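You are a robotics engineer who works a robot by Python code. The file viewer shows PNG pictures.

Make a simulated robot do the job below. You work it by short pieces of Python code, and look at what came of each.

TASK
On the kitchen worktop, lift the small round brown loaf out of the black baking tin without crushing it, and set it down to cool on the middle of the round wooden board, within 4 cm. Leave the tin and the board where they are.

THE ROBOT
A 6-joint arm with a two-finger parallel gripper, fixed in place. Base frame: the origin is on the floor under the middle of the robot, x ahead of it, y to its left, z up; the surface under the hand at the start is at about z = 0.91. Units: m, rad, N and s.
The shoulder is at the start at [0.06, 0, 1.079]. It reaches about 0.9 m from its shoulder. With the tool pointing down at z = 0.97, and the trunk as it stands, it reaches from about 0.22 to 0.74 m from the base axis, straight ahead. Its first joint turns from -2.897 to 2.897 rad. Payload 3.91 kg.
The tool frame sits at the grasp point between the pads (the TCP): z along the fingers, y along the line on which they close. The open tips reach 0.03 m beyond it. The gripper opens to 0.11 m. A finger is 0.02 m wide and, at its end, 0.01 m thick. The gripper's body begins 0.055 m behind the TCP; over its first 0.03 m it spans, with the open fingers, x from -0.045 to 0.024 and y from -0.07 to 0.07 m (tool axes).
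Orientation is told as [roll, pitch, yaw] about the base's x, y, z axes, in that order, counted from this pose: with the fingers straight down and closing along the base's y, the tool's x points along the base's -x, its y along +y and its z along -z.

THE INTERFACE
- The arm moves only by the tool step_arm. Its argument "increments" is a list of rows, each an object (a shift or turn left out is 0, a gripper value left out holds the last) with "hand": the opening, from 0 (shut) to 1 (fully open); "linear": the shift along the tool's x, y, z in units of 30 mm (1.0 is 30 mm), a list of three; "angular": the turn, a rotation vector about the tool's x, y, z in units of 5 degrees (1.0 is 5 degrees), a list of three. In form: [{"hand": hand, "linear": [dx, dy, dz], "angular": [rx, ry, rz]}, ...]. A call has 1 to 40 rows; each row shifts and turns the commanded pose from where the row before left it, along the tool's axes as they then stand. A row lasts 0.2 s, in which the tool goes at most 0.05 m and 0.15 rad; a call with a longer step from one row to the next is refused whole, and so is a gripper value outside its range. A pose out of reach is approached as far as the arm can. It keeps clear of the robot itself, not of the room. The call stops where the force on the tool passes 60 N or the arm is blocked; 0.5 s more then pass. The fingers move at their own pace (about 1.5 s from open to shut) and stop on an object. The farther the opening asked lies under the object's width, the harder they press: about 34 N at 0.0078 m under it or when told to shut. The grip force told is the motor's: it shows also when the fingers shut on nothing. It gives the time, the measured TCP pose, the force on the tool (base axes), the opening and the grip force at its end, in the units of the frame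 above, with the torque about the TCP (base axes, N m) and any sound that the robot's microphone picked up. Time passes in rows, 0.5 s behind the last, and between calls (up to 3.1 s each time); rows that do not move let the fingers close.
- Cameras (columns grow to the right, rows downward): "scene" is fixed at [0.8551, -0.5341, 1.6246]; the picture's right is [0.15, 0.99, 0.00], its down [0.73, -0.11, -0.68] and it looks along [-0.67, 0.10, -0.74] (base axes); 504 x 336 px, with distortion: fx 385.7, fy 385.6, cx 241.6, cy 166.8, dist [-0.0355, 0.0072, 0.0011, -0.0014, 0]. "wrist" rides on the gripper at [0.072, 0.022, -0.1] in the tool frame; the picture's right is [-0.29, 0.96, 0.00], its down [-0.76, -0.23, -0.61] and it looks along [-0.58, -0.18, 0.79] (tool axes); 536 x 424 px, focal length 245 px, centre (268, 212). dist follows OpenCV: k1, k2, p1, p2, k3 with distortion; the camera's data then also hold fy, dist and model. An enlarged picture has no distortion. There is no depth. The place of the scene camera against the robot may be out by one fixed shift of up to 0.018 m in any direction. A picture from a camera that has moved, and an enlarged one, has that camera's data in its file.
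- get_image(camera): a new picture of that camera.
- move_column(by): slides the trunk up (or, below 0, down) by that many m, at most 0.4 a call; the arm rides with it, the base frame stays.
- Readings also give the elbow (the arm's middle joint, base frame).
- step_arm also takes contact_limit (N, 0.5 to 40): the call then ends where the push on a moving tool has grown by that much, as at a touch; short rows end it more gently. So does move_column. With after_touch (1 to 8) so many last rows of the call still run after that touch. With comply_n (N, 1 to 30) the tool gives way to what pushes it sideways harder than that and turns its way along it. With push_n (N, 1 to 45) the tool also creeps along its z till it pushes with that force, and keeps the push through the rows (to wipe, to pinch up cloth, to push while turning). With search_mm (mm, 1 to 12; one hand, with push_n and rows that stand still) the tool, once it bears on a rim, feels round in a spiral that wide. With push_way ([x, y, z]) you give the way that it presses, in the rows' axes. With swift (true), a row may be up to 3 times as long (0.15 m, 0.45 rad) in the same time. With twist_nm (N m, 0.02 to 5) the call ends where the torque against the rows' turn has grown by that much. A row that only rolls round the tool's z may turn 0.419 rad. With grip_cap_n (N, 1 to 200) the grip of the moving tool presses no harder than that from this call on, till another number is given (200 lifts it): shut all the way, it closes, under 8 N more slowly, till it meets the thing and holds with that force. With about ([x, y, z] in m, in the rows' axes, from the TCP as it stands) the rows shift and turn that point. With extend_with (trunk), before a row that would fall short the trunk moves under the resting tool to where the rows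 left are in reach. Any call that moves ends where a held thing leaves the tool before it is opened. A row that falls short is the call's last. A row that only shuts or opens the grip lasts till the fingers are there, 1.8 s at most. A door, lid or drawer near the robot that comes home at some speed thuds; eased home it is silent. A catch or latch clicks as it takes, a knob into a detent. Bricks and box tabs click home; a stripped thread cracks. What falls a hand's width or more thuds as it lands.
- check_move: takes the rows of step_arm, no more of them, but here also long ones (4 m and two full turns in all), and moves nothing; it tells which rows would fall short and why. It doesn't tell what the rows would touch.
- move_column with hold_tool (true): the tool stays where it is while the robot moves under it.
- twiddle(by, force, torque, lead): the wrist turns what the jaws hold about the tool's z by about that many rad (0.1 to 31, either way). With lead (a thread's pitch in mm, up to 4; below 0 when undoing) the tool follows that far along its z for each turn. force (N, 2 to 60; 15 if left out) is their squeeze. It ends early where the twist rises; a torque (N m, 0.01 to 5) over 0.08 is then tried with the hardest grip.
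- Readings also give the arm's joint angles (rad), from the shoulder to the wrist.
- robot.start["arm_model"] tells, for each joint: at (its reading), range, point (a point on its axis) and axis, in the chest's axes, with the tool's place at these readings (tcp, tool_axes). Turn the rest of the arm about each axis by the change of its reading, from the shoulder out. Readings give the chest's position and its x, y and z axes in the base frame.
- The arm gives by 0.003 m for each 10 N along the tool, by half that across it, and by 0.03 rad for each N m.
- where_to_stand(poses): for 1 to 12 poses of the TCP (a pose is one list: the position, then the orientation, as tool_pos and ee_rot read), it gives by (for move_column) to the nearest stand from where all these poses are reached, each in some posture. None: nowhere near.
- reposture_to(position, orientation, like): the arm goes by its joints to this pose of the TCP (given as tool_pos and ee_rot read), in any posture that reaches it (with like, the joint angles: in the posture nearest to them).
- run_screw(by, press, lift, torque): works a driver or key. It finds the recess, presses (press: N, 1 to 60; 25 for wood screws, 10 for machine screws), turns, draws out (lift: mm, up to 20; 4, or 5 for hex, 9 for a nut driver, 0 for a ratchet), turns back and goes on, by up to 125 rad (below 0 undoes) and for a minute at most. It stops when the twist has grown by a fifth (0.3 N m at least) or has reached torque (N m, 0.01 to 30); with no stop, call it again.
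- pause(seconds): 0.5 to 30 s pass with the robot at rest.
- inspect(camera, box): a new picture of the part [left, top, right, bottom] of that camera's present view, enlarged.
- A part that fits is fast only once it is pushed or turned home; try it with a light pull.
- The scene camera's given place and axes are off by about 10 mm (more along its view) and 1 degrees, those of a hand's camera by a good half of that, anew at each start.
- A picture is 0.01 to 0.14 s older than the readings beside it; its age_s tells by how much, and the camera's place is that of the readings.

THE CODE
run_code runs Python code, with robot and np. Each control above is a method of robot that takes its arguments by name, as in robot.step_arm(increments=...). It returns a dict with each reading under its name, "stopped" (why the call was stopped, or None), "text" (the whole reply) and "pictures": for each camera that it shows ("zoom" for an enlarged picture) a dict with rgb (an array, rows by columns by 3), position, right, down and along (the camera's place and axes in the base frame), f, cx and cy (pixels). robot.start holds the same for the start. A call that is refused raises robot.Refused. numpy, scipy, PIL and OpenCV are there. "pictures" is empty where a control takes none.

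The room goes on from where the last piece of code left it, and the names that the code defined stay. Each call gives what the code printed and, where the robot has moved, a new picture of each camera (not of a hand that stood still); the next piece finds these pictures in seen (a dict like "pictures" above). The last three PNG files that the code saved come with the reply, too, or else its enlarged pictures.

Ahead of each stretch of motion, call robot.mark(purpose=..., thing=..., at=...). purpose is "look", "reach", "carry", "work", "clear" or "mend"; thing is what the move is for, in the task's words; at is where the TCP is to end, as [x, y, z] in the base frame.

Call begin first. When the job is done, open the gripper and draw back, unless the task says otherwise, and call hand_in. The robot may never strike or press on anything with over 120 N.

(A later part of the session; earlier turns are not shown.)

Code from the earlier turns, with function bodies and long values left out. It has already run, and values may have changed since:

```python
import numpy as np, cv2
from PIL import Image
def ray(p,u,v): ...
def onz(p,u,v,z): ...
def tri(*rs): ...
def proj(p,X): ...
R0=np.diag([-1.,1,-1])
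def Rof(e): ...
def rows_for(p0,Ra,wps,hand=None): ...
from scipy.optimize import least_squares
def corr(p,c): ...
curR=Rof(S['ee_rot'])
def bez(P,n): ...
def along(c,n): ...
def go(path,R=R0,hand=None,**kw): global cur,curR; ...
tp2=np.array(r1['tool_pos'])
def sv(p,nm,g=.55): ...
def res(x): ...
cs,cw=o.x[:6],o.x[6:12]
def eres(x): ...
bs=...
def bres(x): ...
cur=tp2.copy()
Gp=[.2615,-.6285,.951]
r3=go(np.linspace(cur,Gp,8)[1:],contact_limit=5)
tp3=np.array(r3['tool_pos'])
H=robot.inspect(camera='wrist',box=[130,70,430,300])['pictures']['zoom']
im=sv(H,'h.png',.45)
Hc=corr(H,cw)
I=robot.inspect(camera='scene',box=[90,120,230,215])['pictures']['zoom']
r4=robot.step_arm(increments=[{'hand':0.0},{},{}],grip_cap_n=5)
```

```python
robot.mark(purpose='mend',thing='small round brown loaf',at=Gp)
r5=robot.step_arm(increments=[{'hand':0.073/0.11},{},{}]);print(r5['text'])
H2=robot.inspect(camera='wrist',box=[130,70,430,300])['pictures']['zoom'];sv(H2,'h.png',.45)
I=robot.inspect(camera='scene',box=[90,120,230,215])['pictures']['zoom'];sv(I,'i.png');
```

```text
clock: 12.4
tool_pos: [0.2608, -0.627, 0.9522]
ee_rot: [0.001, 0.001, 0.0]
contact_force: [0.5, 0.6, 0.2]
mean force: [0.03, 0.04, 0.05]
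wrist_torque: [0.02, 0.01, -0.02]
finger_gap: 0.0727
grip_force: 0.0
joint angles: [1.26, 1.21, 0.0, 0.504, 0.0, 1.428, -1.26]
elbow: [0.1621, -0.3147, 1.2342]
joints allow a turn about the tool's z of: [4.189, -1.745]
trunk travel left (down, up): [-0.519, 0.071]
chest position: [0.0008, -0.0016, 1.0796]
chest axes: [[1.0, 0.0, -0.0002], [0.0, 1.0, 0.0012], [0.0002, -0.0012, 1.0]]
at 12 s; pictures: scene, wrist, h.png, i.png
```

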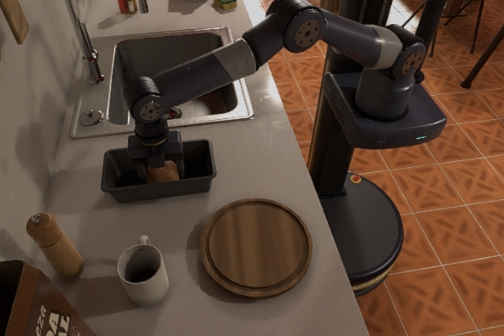

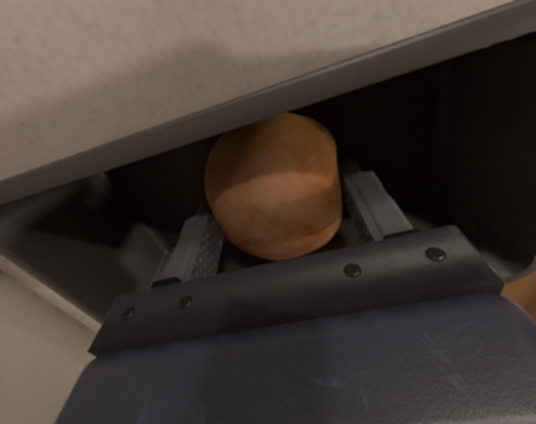

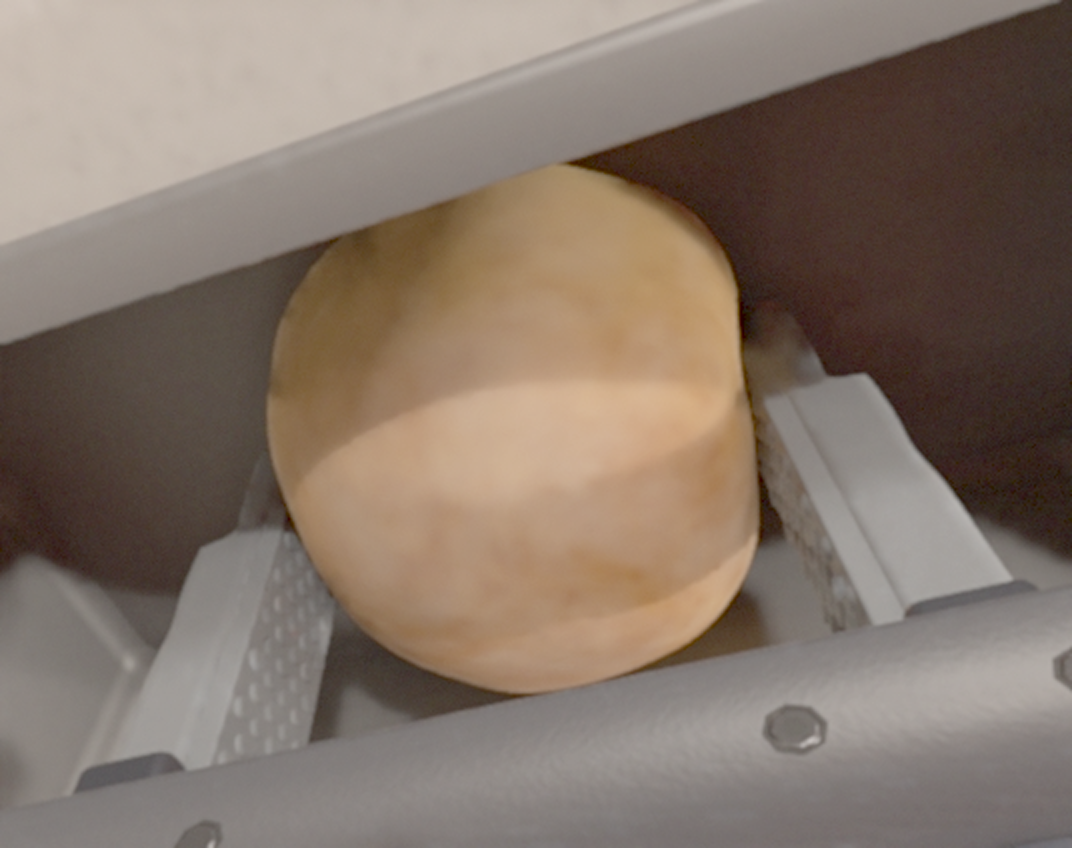

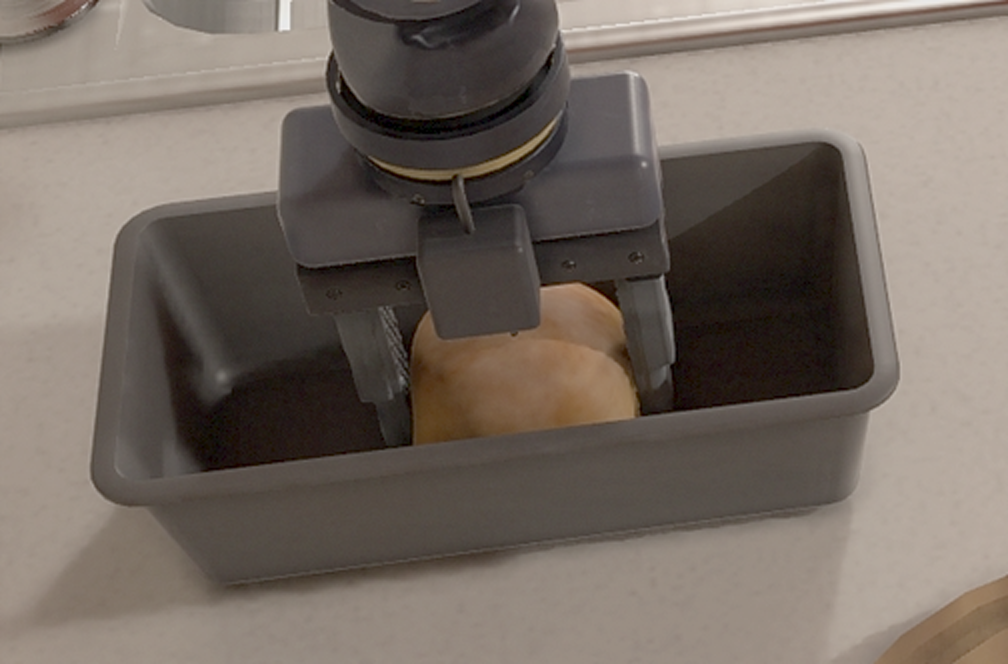

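```python
L=[.2615,-.6285,.981]
robot.mark(purpose='carry',thing='small round brown loaf',at=L)
r6=go(bez([cur,L],5))
H3=robot.inspect(camera='wrist',box=[130,70,430,300])['pictures']['zoom'];sv(H3,'h.png',.45)
I=robot.inspect(camera='scene',box=[90,120,230,215])['pictures']['zoom'];sv(I,'i.png');
```

```text
clock: 13.8
tool_pos: [0.2615, -0.628, 0.9823]
ee_rot: [0.001, 0.001, 0.0]
contact_force: [0.3, 0.2, -1.0]
wrist_torque: [-0.02, -0.02, -0.01]
finger_gap: 0.0728
grip_force: 1.1
joint angles: [1.26, 1.183, 0.0, 0.466, 0.0, 1.492, -1.26]
elbow: [0.1613, -0.312, 1.2452]
joints allow a turn about the tool's z of: [4.189, -1.745]
trunk travel left (down, up): [-0.519, 0.071]
chest position: [0.0008, -0.0016, 1.0796]
chest axes: [[1.0, 0.0, -0.0002], [0.0, 1.0, 0.0012], [0.0002, -0.0012, 1.0]]
at 14 s; pictures: scene, wrist, h.png, i.png
```

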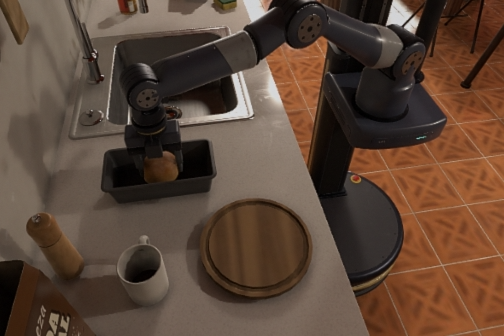

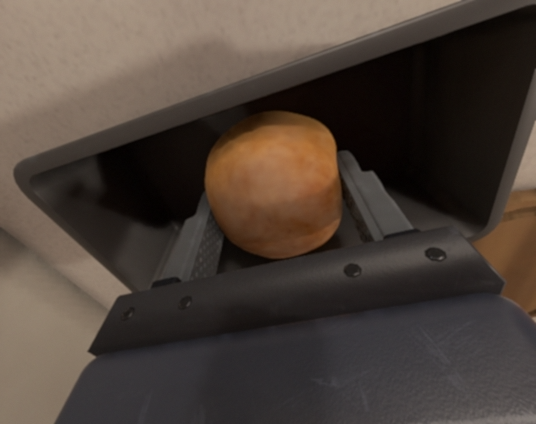

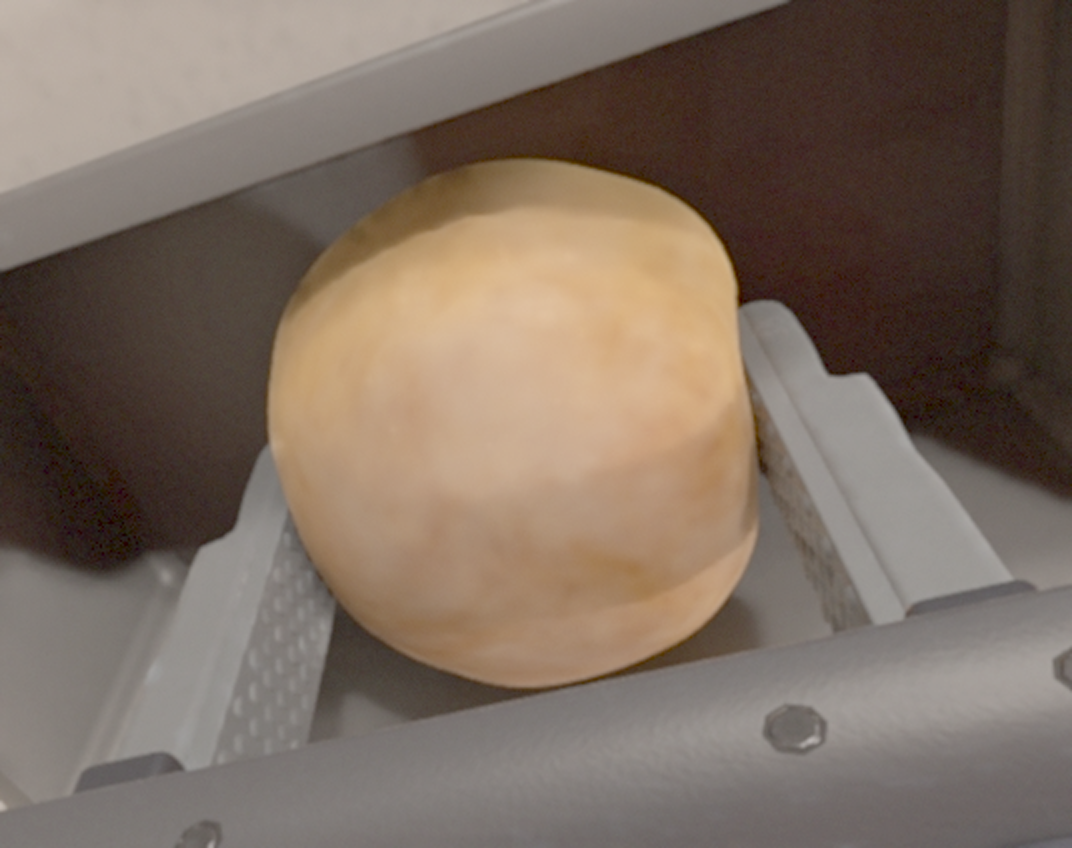

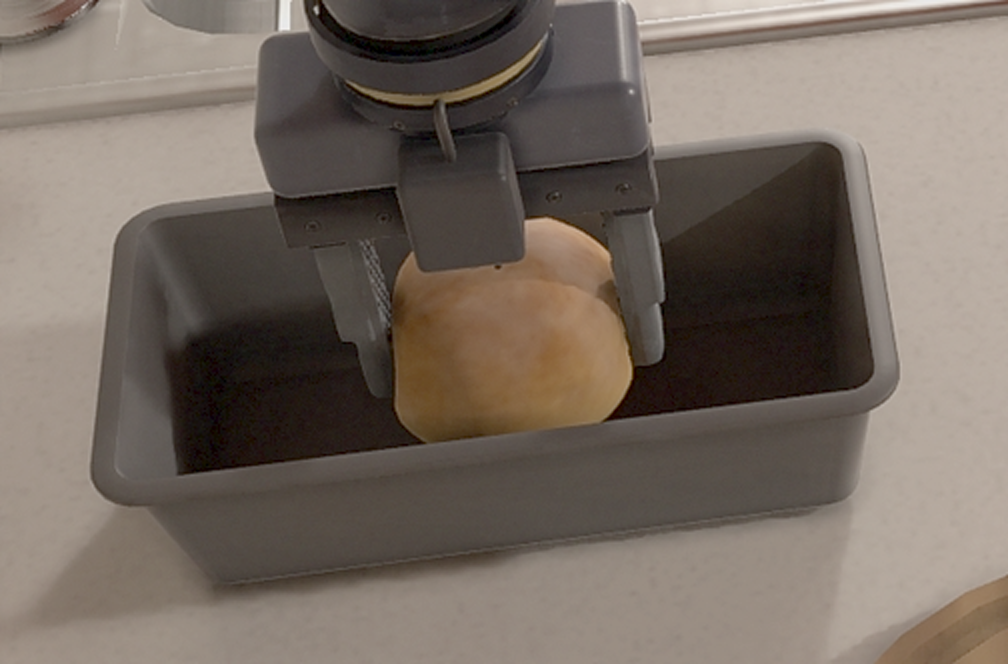

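```python
Bp=np.array([.468,-.444,.982])
t=np.linspace(0,1,300)[:,None]
P=np.array([[.2615,-.625,1.025],[.2615,-.618,1.085],[.468,-.444,1.095],Bp])
c=np.vstack([np.linspace(cur,P[0],30)[:-1],(1-t)**3*P[0]+3*(1-t)**2*t*P[1]+3*(1-t)*t**2*P[2]+t**3*P[3]])
path=along(c,22);print(path)
chk=robot.check_move(increments=rows_for(cur,curR,[(q,R0) for q in path]))['text'];print(chk)
if 'every row is in reach' in chk:
    robot.mark(purpose='carry',thing='small round brown loaf',at=[.468,-.444,.967])
    r7=go(path)
    J=robot.inspect(camera='scene',box=[175,175,345,305])['pictures']['zoom'];sv(J,'j.png')
    W4=r7['pictures'].get('wrist') or robot.get_image(camera='wrist')['pictures']['wrist'];sv(W4,'w4.png',.7)
```

```text
[[ 0.2615 -0.6283  0.9829]
 [ 0.2615 -0.6279  0.9886]
 [ 0.2615 -0.6272  0.9979]
 [ 0.2615 -0.6261  1.0107]
 [ 0.2616 -0.6247  1.0267]
 [ 0.2681 -0.6174  1.0425]
 [ 0.2814 -0.6049  1.0535]
 [ 0.298  -0.59    1.061 ]
 [ 0.3165 -0.5737  1.0659]
 [ 0.3361 -0.5566  1.0685]
 [ 0.3563 -0.5391  1.0689]
 [ 0.3766 -0.5217  1.067 ]
 [ 0.3962 -0.5049  1.063 ]
 [ 0.4147 -0.4892  1.0566]
 [ 0.4313 -0.475   1.0478]
 [ 0.4453 -0.4632  1.0368]
 [ 0.456  -0.4542  1.024 ]
 [ 0.4628 -0.4484  1.0108]
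 [ 0.4664 -0.4454  0.9988]
 [ 0.4677 -0.4443  0.9896]
 [ 0.468  -0.444   0.9839]
 [ 0.468  -0.444   0.982 ]]
every row is in reach
clock: 19.1
tool_pos: [0.467, -0.4434, 0.9829]
ee_rot: [0.001, 0.001, 0.0]
contact_force: [-0.1, 0.2, -1.1]
wrist_torque: [0.02, -0.02, -0.01]
finger_gap: 0.0729
grip_force: 1.4
joint angles: [0.829, 0.979, 0.0, 0.862, 0.0, 1.302, -0.829]
elbow: [0.2534, -0.2084, 1.3059]
joints allow a turn about the tool's z of: [3.84, -2.094]
trunk travel left (down, up): [-0.519, 0.071]
chest position: [-0.0002, 0.0002, 1.0797]
chest axes: [[1.0, 0.0, -0.0007], [0.0, 1.0, 0.0007], [0.0007, -0.0007, 1.0]]
at 19 s; pictures: scene, wrist, j.png, w4.png
```

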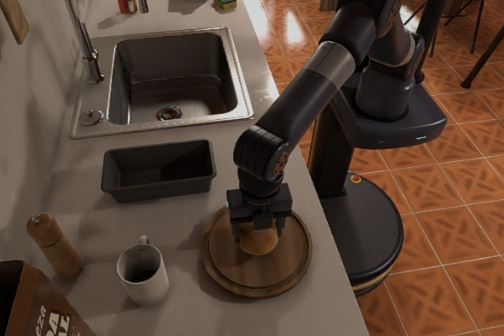

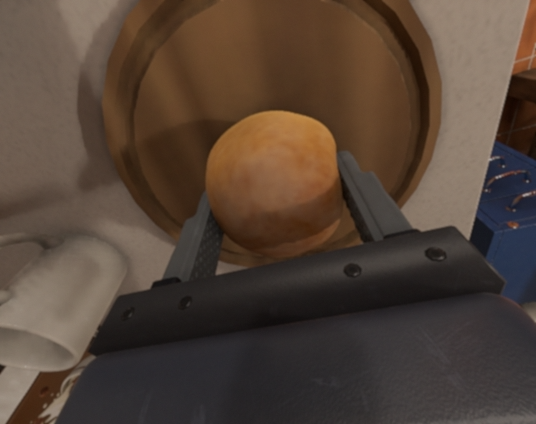

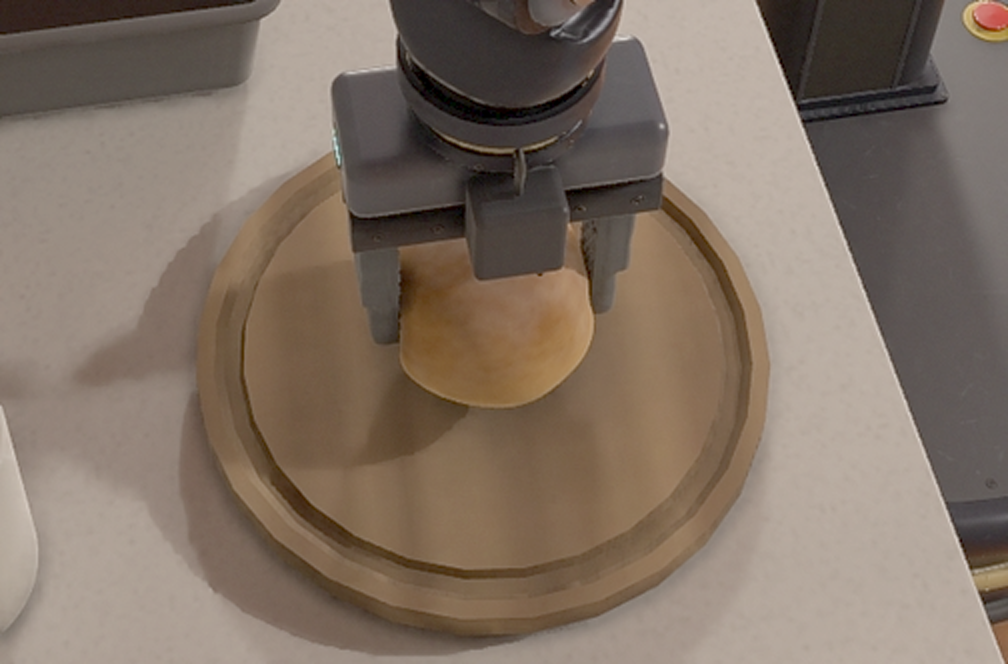

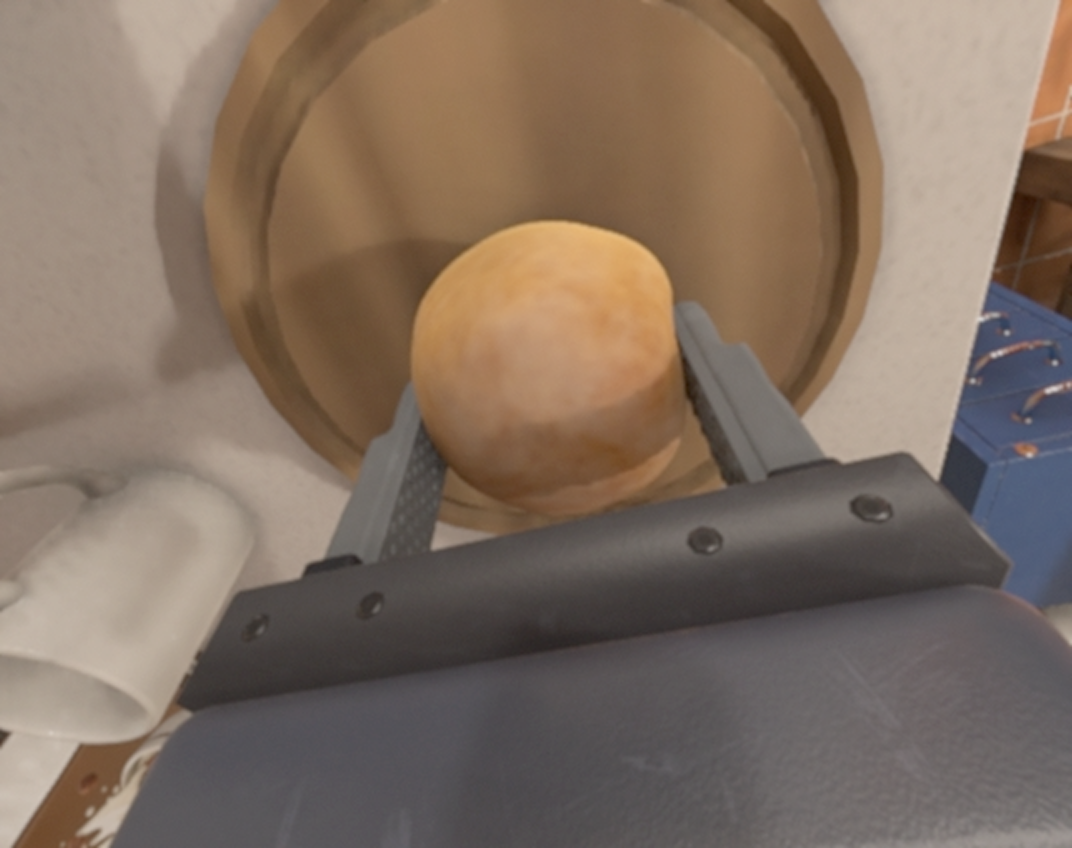

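```python
bs2=bs+[(corr(W4,cw),np.array([(268,240),(278,170),(312,98),(375,38),(715,28),(790,105),(822,215),(812,310),(290,365),(330,420)])/2)]
def bres(x): return np.array([np.linalg.norm(onz(p,*uv,x[2])[:2]-x[:2])-x[3] for p,uvs in bs2 for uv in uvs])
b=least_squares(bres,[.46,-.44,.92,.1]);print('board',b.x,np.std(b.fun))
```

```text
board [ 0.4683 -0.4442  0.9254  0.0964] 0.0012338592252591042
at 19 s; pictures: none, as the robot has not moved
```

```python
Pz=np.array([.468,-.444,.9645])
robot.mark(purpose='carry',thing='small round brown loaf',at=Pz.tolist())
r8=go(np.vstack([bez([cur,Pz],5),Pz,Pz,Pz]),contact_limit=4)
J=robot.inspect(camera='scene',box=[175,175,345,305])['pictures']['zoom'];sv(J,'j.png');
```

```text
clock: 20.9
tool_pos: [0.4679, -0.4446, 0.9647]
ee_rot: [0.001, 0.001, 0.0]
contact_force: [0.2, 1.4, 0.1]
mean force: [-0.09, 0.14, 0.71]
wrist_torque: [-0.01, -0.02, -0.01]
finger_gap: 0.0729
grip_force: 0.6
joint angles: [0.831, 0.998, 0.0, 0.88, 0.0, 1.264, -0.829]
elbow: [0.2584, -0.2124, 1.3029]
joints allow a turn about the tool's z of: [3.84, -2.094]
trunk travel left (down, up): [-0.519, 0.071]
chest position: [-0.0002, 0.0003, 1.0797]
chest axes: [[1.0, 0.0, -0.0007], [0.0, 1.0, 0.0007], [0.0007, -0.0007, 1.0]]
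at 21 s; pictures: scene, wrist, j.png
```

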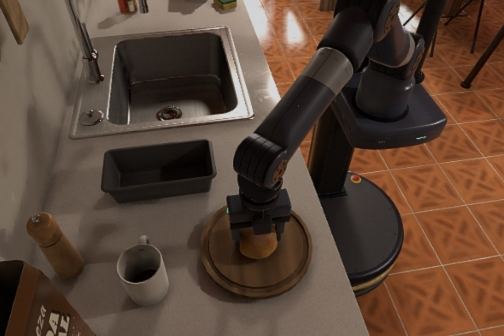

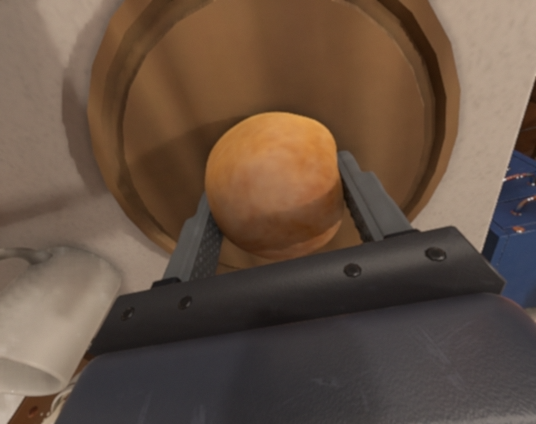

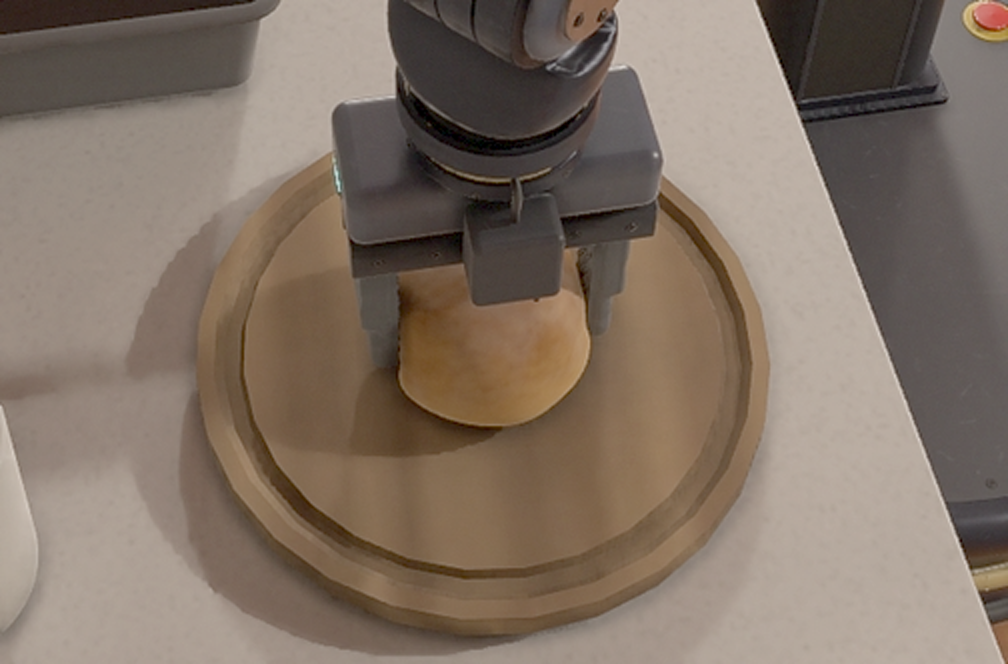

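```python
U=[.468,-.444,1.11]
robot.mark(purpose='clear',thing='small round brown loaf',at=U)
r9=robot.step_arm(increments=[{'hand':1.0}]);print(r9['finger_gap'])
if r9['finger_gap']>0.1:
    r10=go(bez([cur,U],8),hand=1.0)
J=robot.inspect(camera='scene',box=[180,190,340,305])['pictures']['zoom'];sv(J,'j.png')
K=robot.inspect(camera='wrist',box=[120,0,420,237])['pictures']['zoom'];sv(K,'k.png',.8)
A2=robot.inspect(camera='scene',box=[90,125,230,218])['pictures']['zoom'];sv(A2,'a2.png',.5);
```

```text
0.1101
clock: 24.0
tool_pos: [0.4667, -0.4436, 1.1119]
ee_rot: [0.001, 0.001, 0.0]
contact_force: [-0.2, -0.1, -0.2]
wrist_torque: [-0.05, 0.0, 0.01]
finger_gap: 0.1101
grip_force: 0.0
joint angles: [0.829, 0.888, 0.0, 0.641, 0.0, 1.616, -0.829]
elbow: [0.2389, -0.1951, 1.3306]
joints allow a turn about the tool's z of: [3.84, -2.094]
trunk travel left (down, up): [-0.519, 0.071]
chest position: [-0.0002, 0.0003, 1.0797]
chest axes: [[1.0, 0.0, -0.0007], [0.0, 1.0, 0.0006], [0.0007, -0.0006, 1.0]]
at 24 s; pictures: scene, wrist, j.png, k.png, a2.png
```

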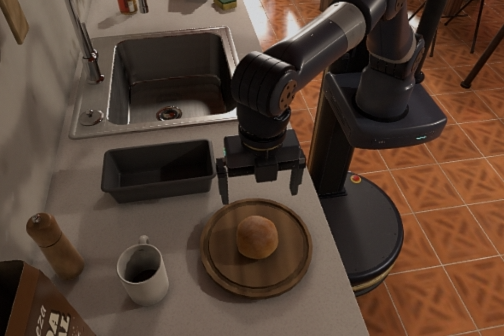

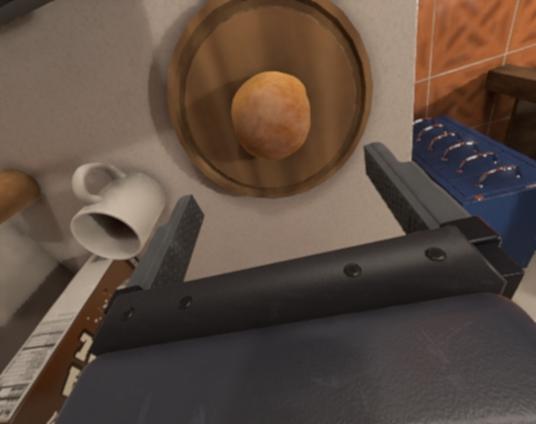

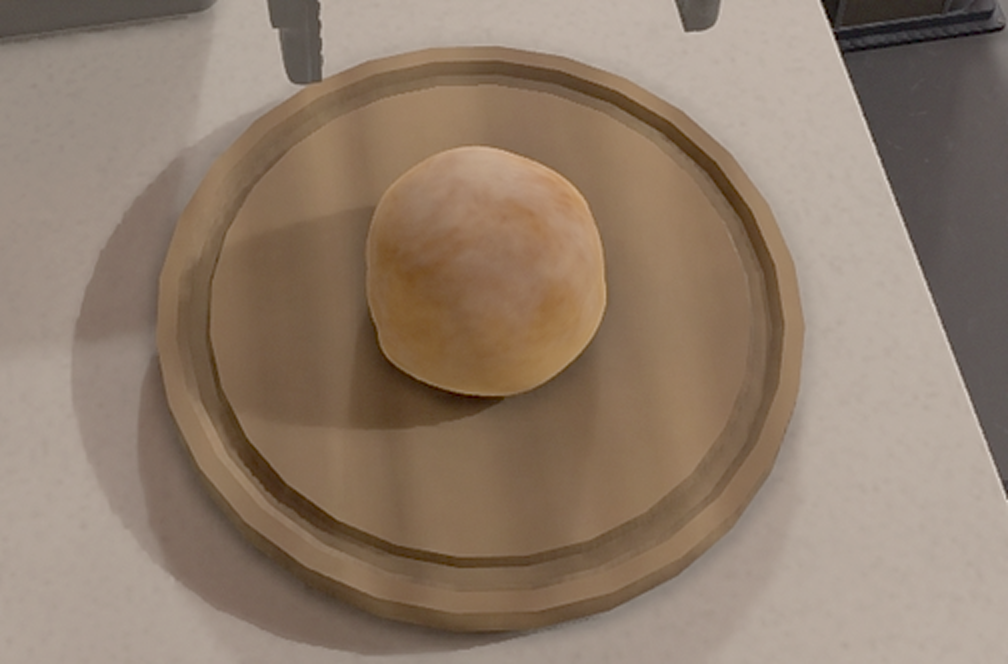

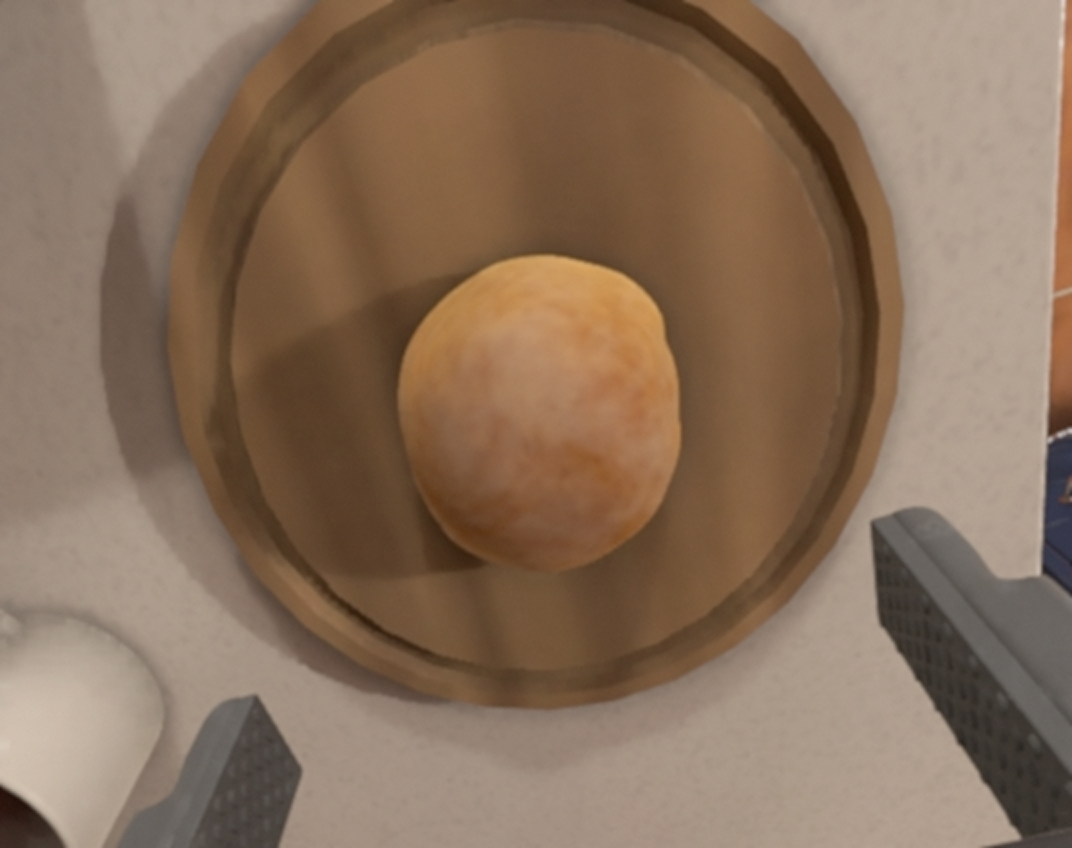

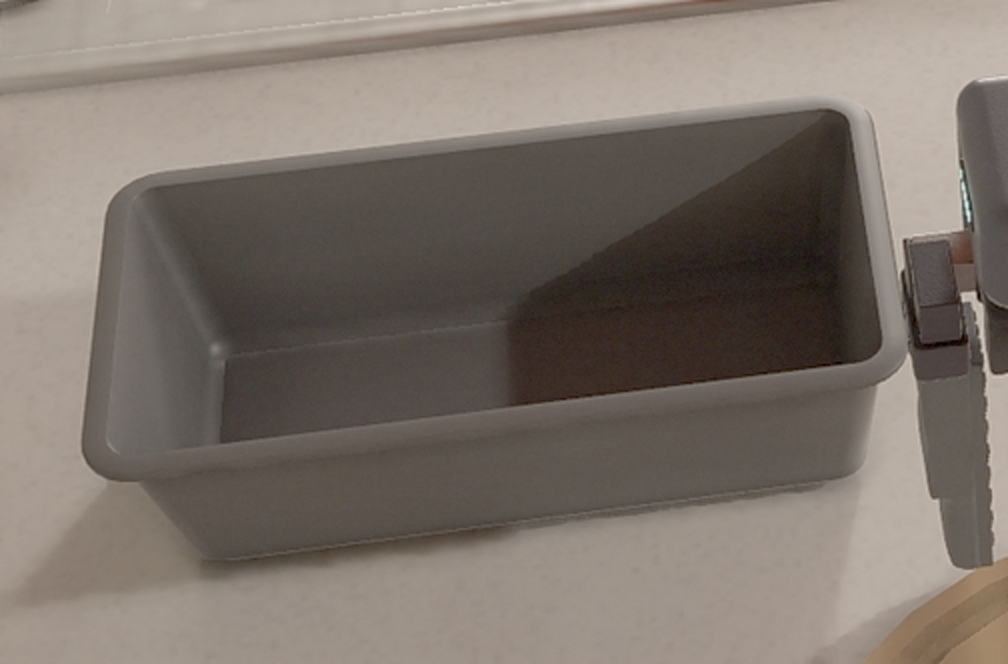

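```python
sil=[(corr(J,cs),np.array([(475,146),(550,170),(592,220),(606,290),(585,350),(540,386),(490,396),(420,380),(382,350),(367,270),(380,200),(420,162)])/2),
(corr(K,cw),np.array([(545,254),(620,273),(662,320),(680,420),(660,495),(610,552),(550,571),(480,557),(430,505),(398,400),(420,320),(480,270)])/2)]
e2=least_squares(eres,[.468,-.444,.95,.044,.043,.035,0]);print(e2.x,'offset',np.linalg.norm(e2.x[:2]-b.x[:2]))
```

```text
[ 0.4653 -0.4432  0.9417  0.0446  0.0426  0.0414 -0.1747] offset 0.00310886819035379
at 24 s; pictures: none, as the robot has not moved
```

Request:
hand_in()

```text
Handed in.
```

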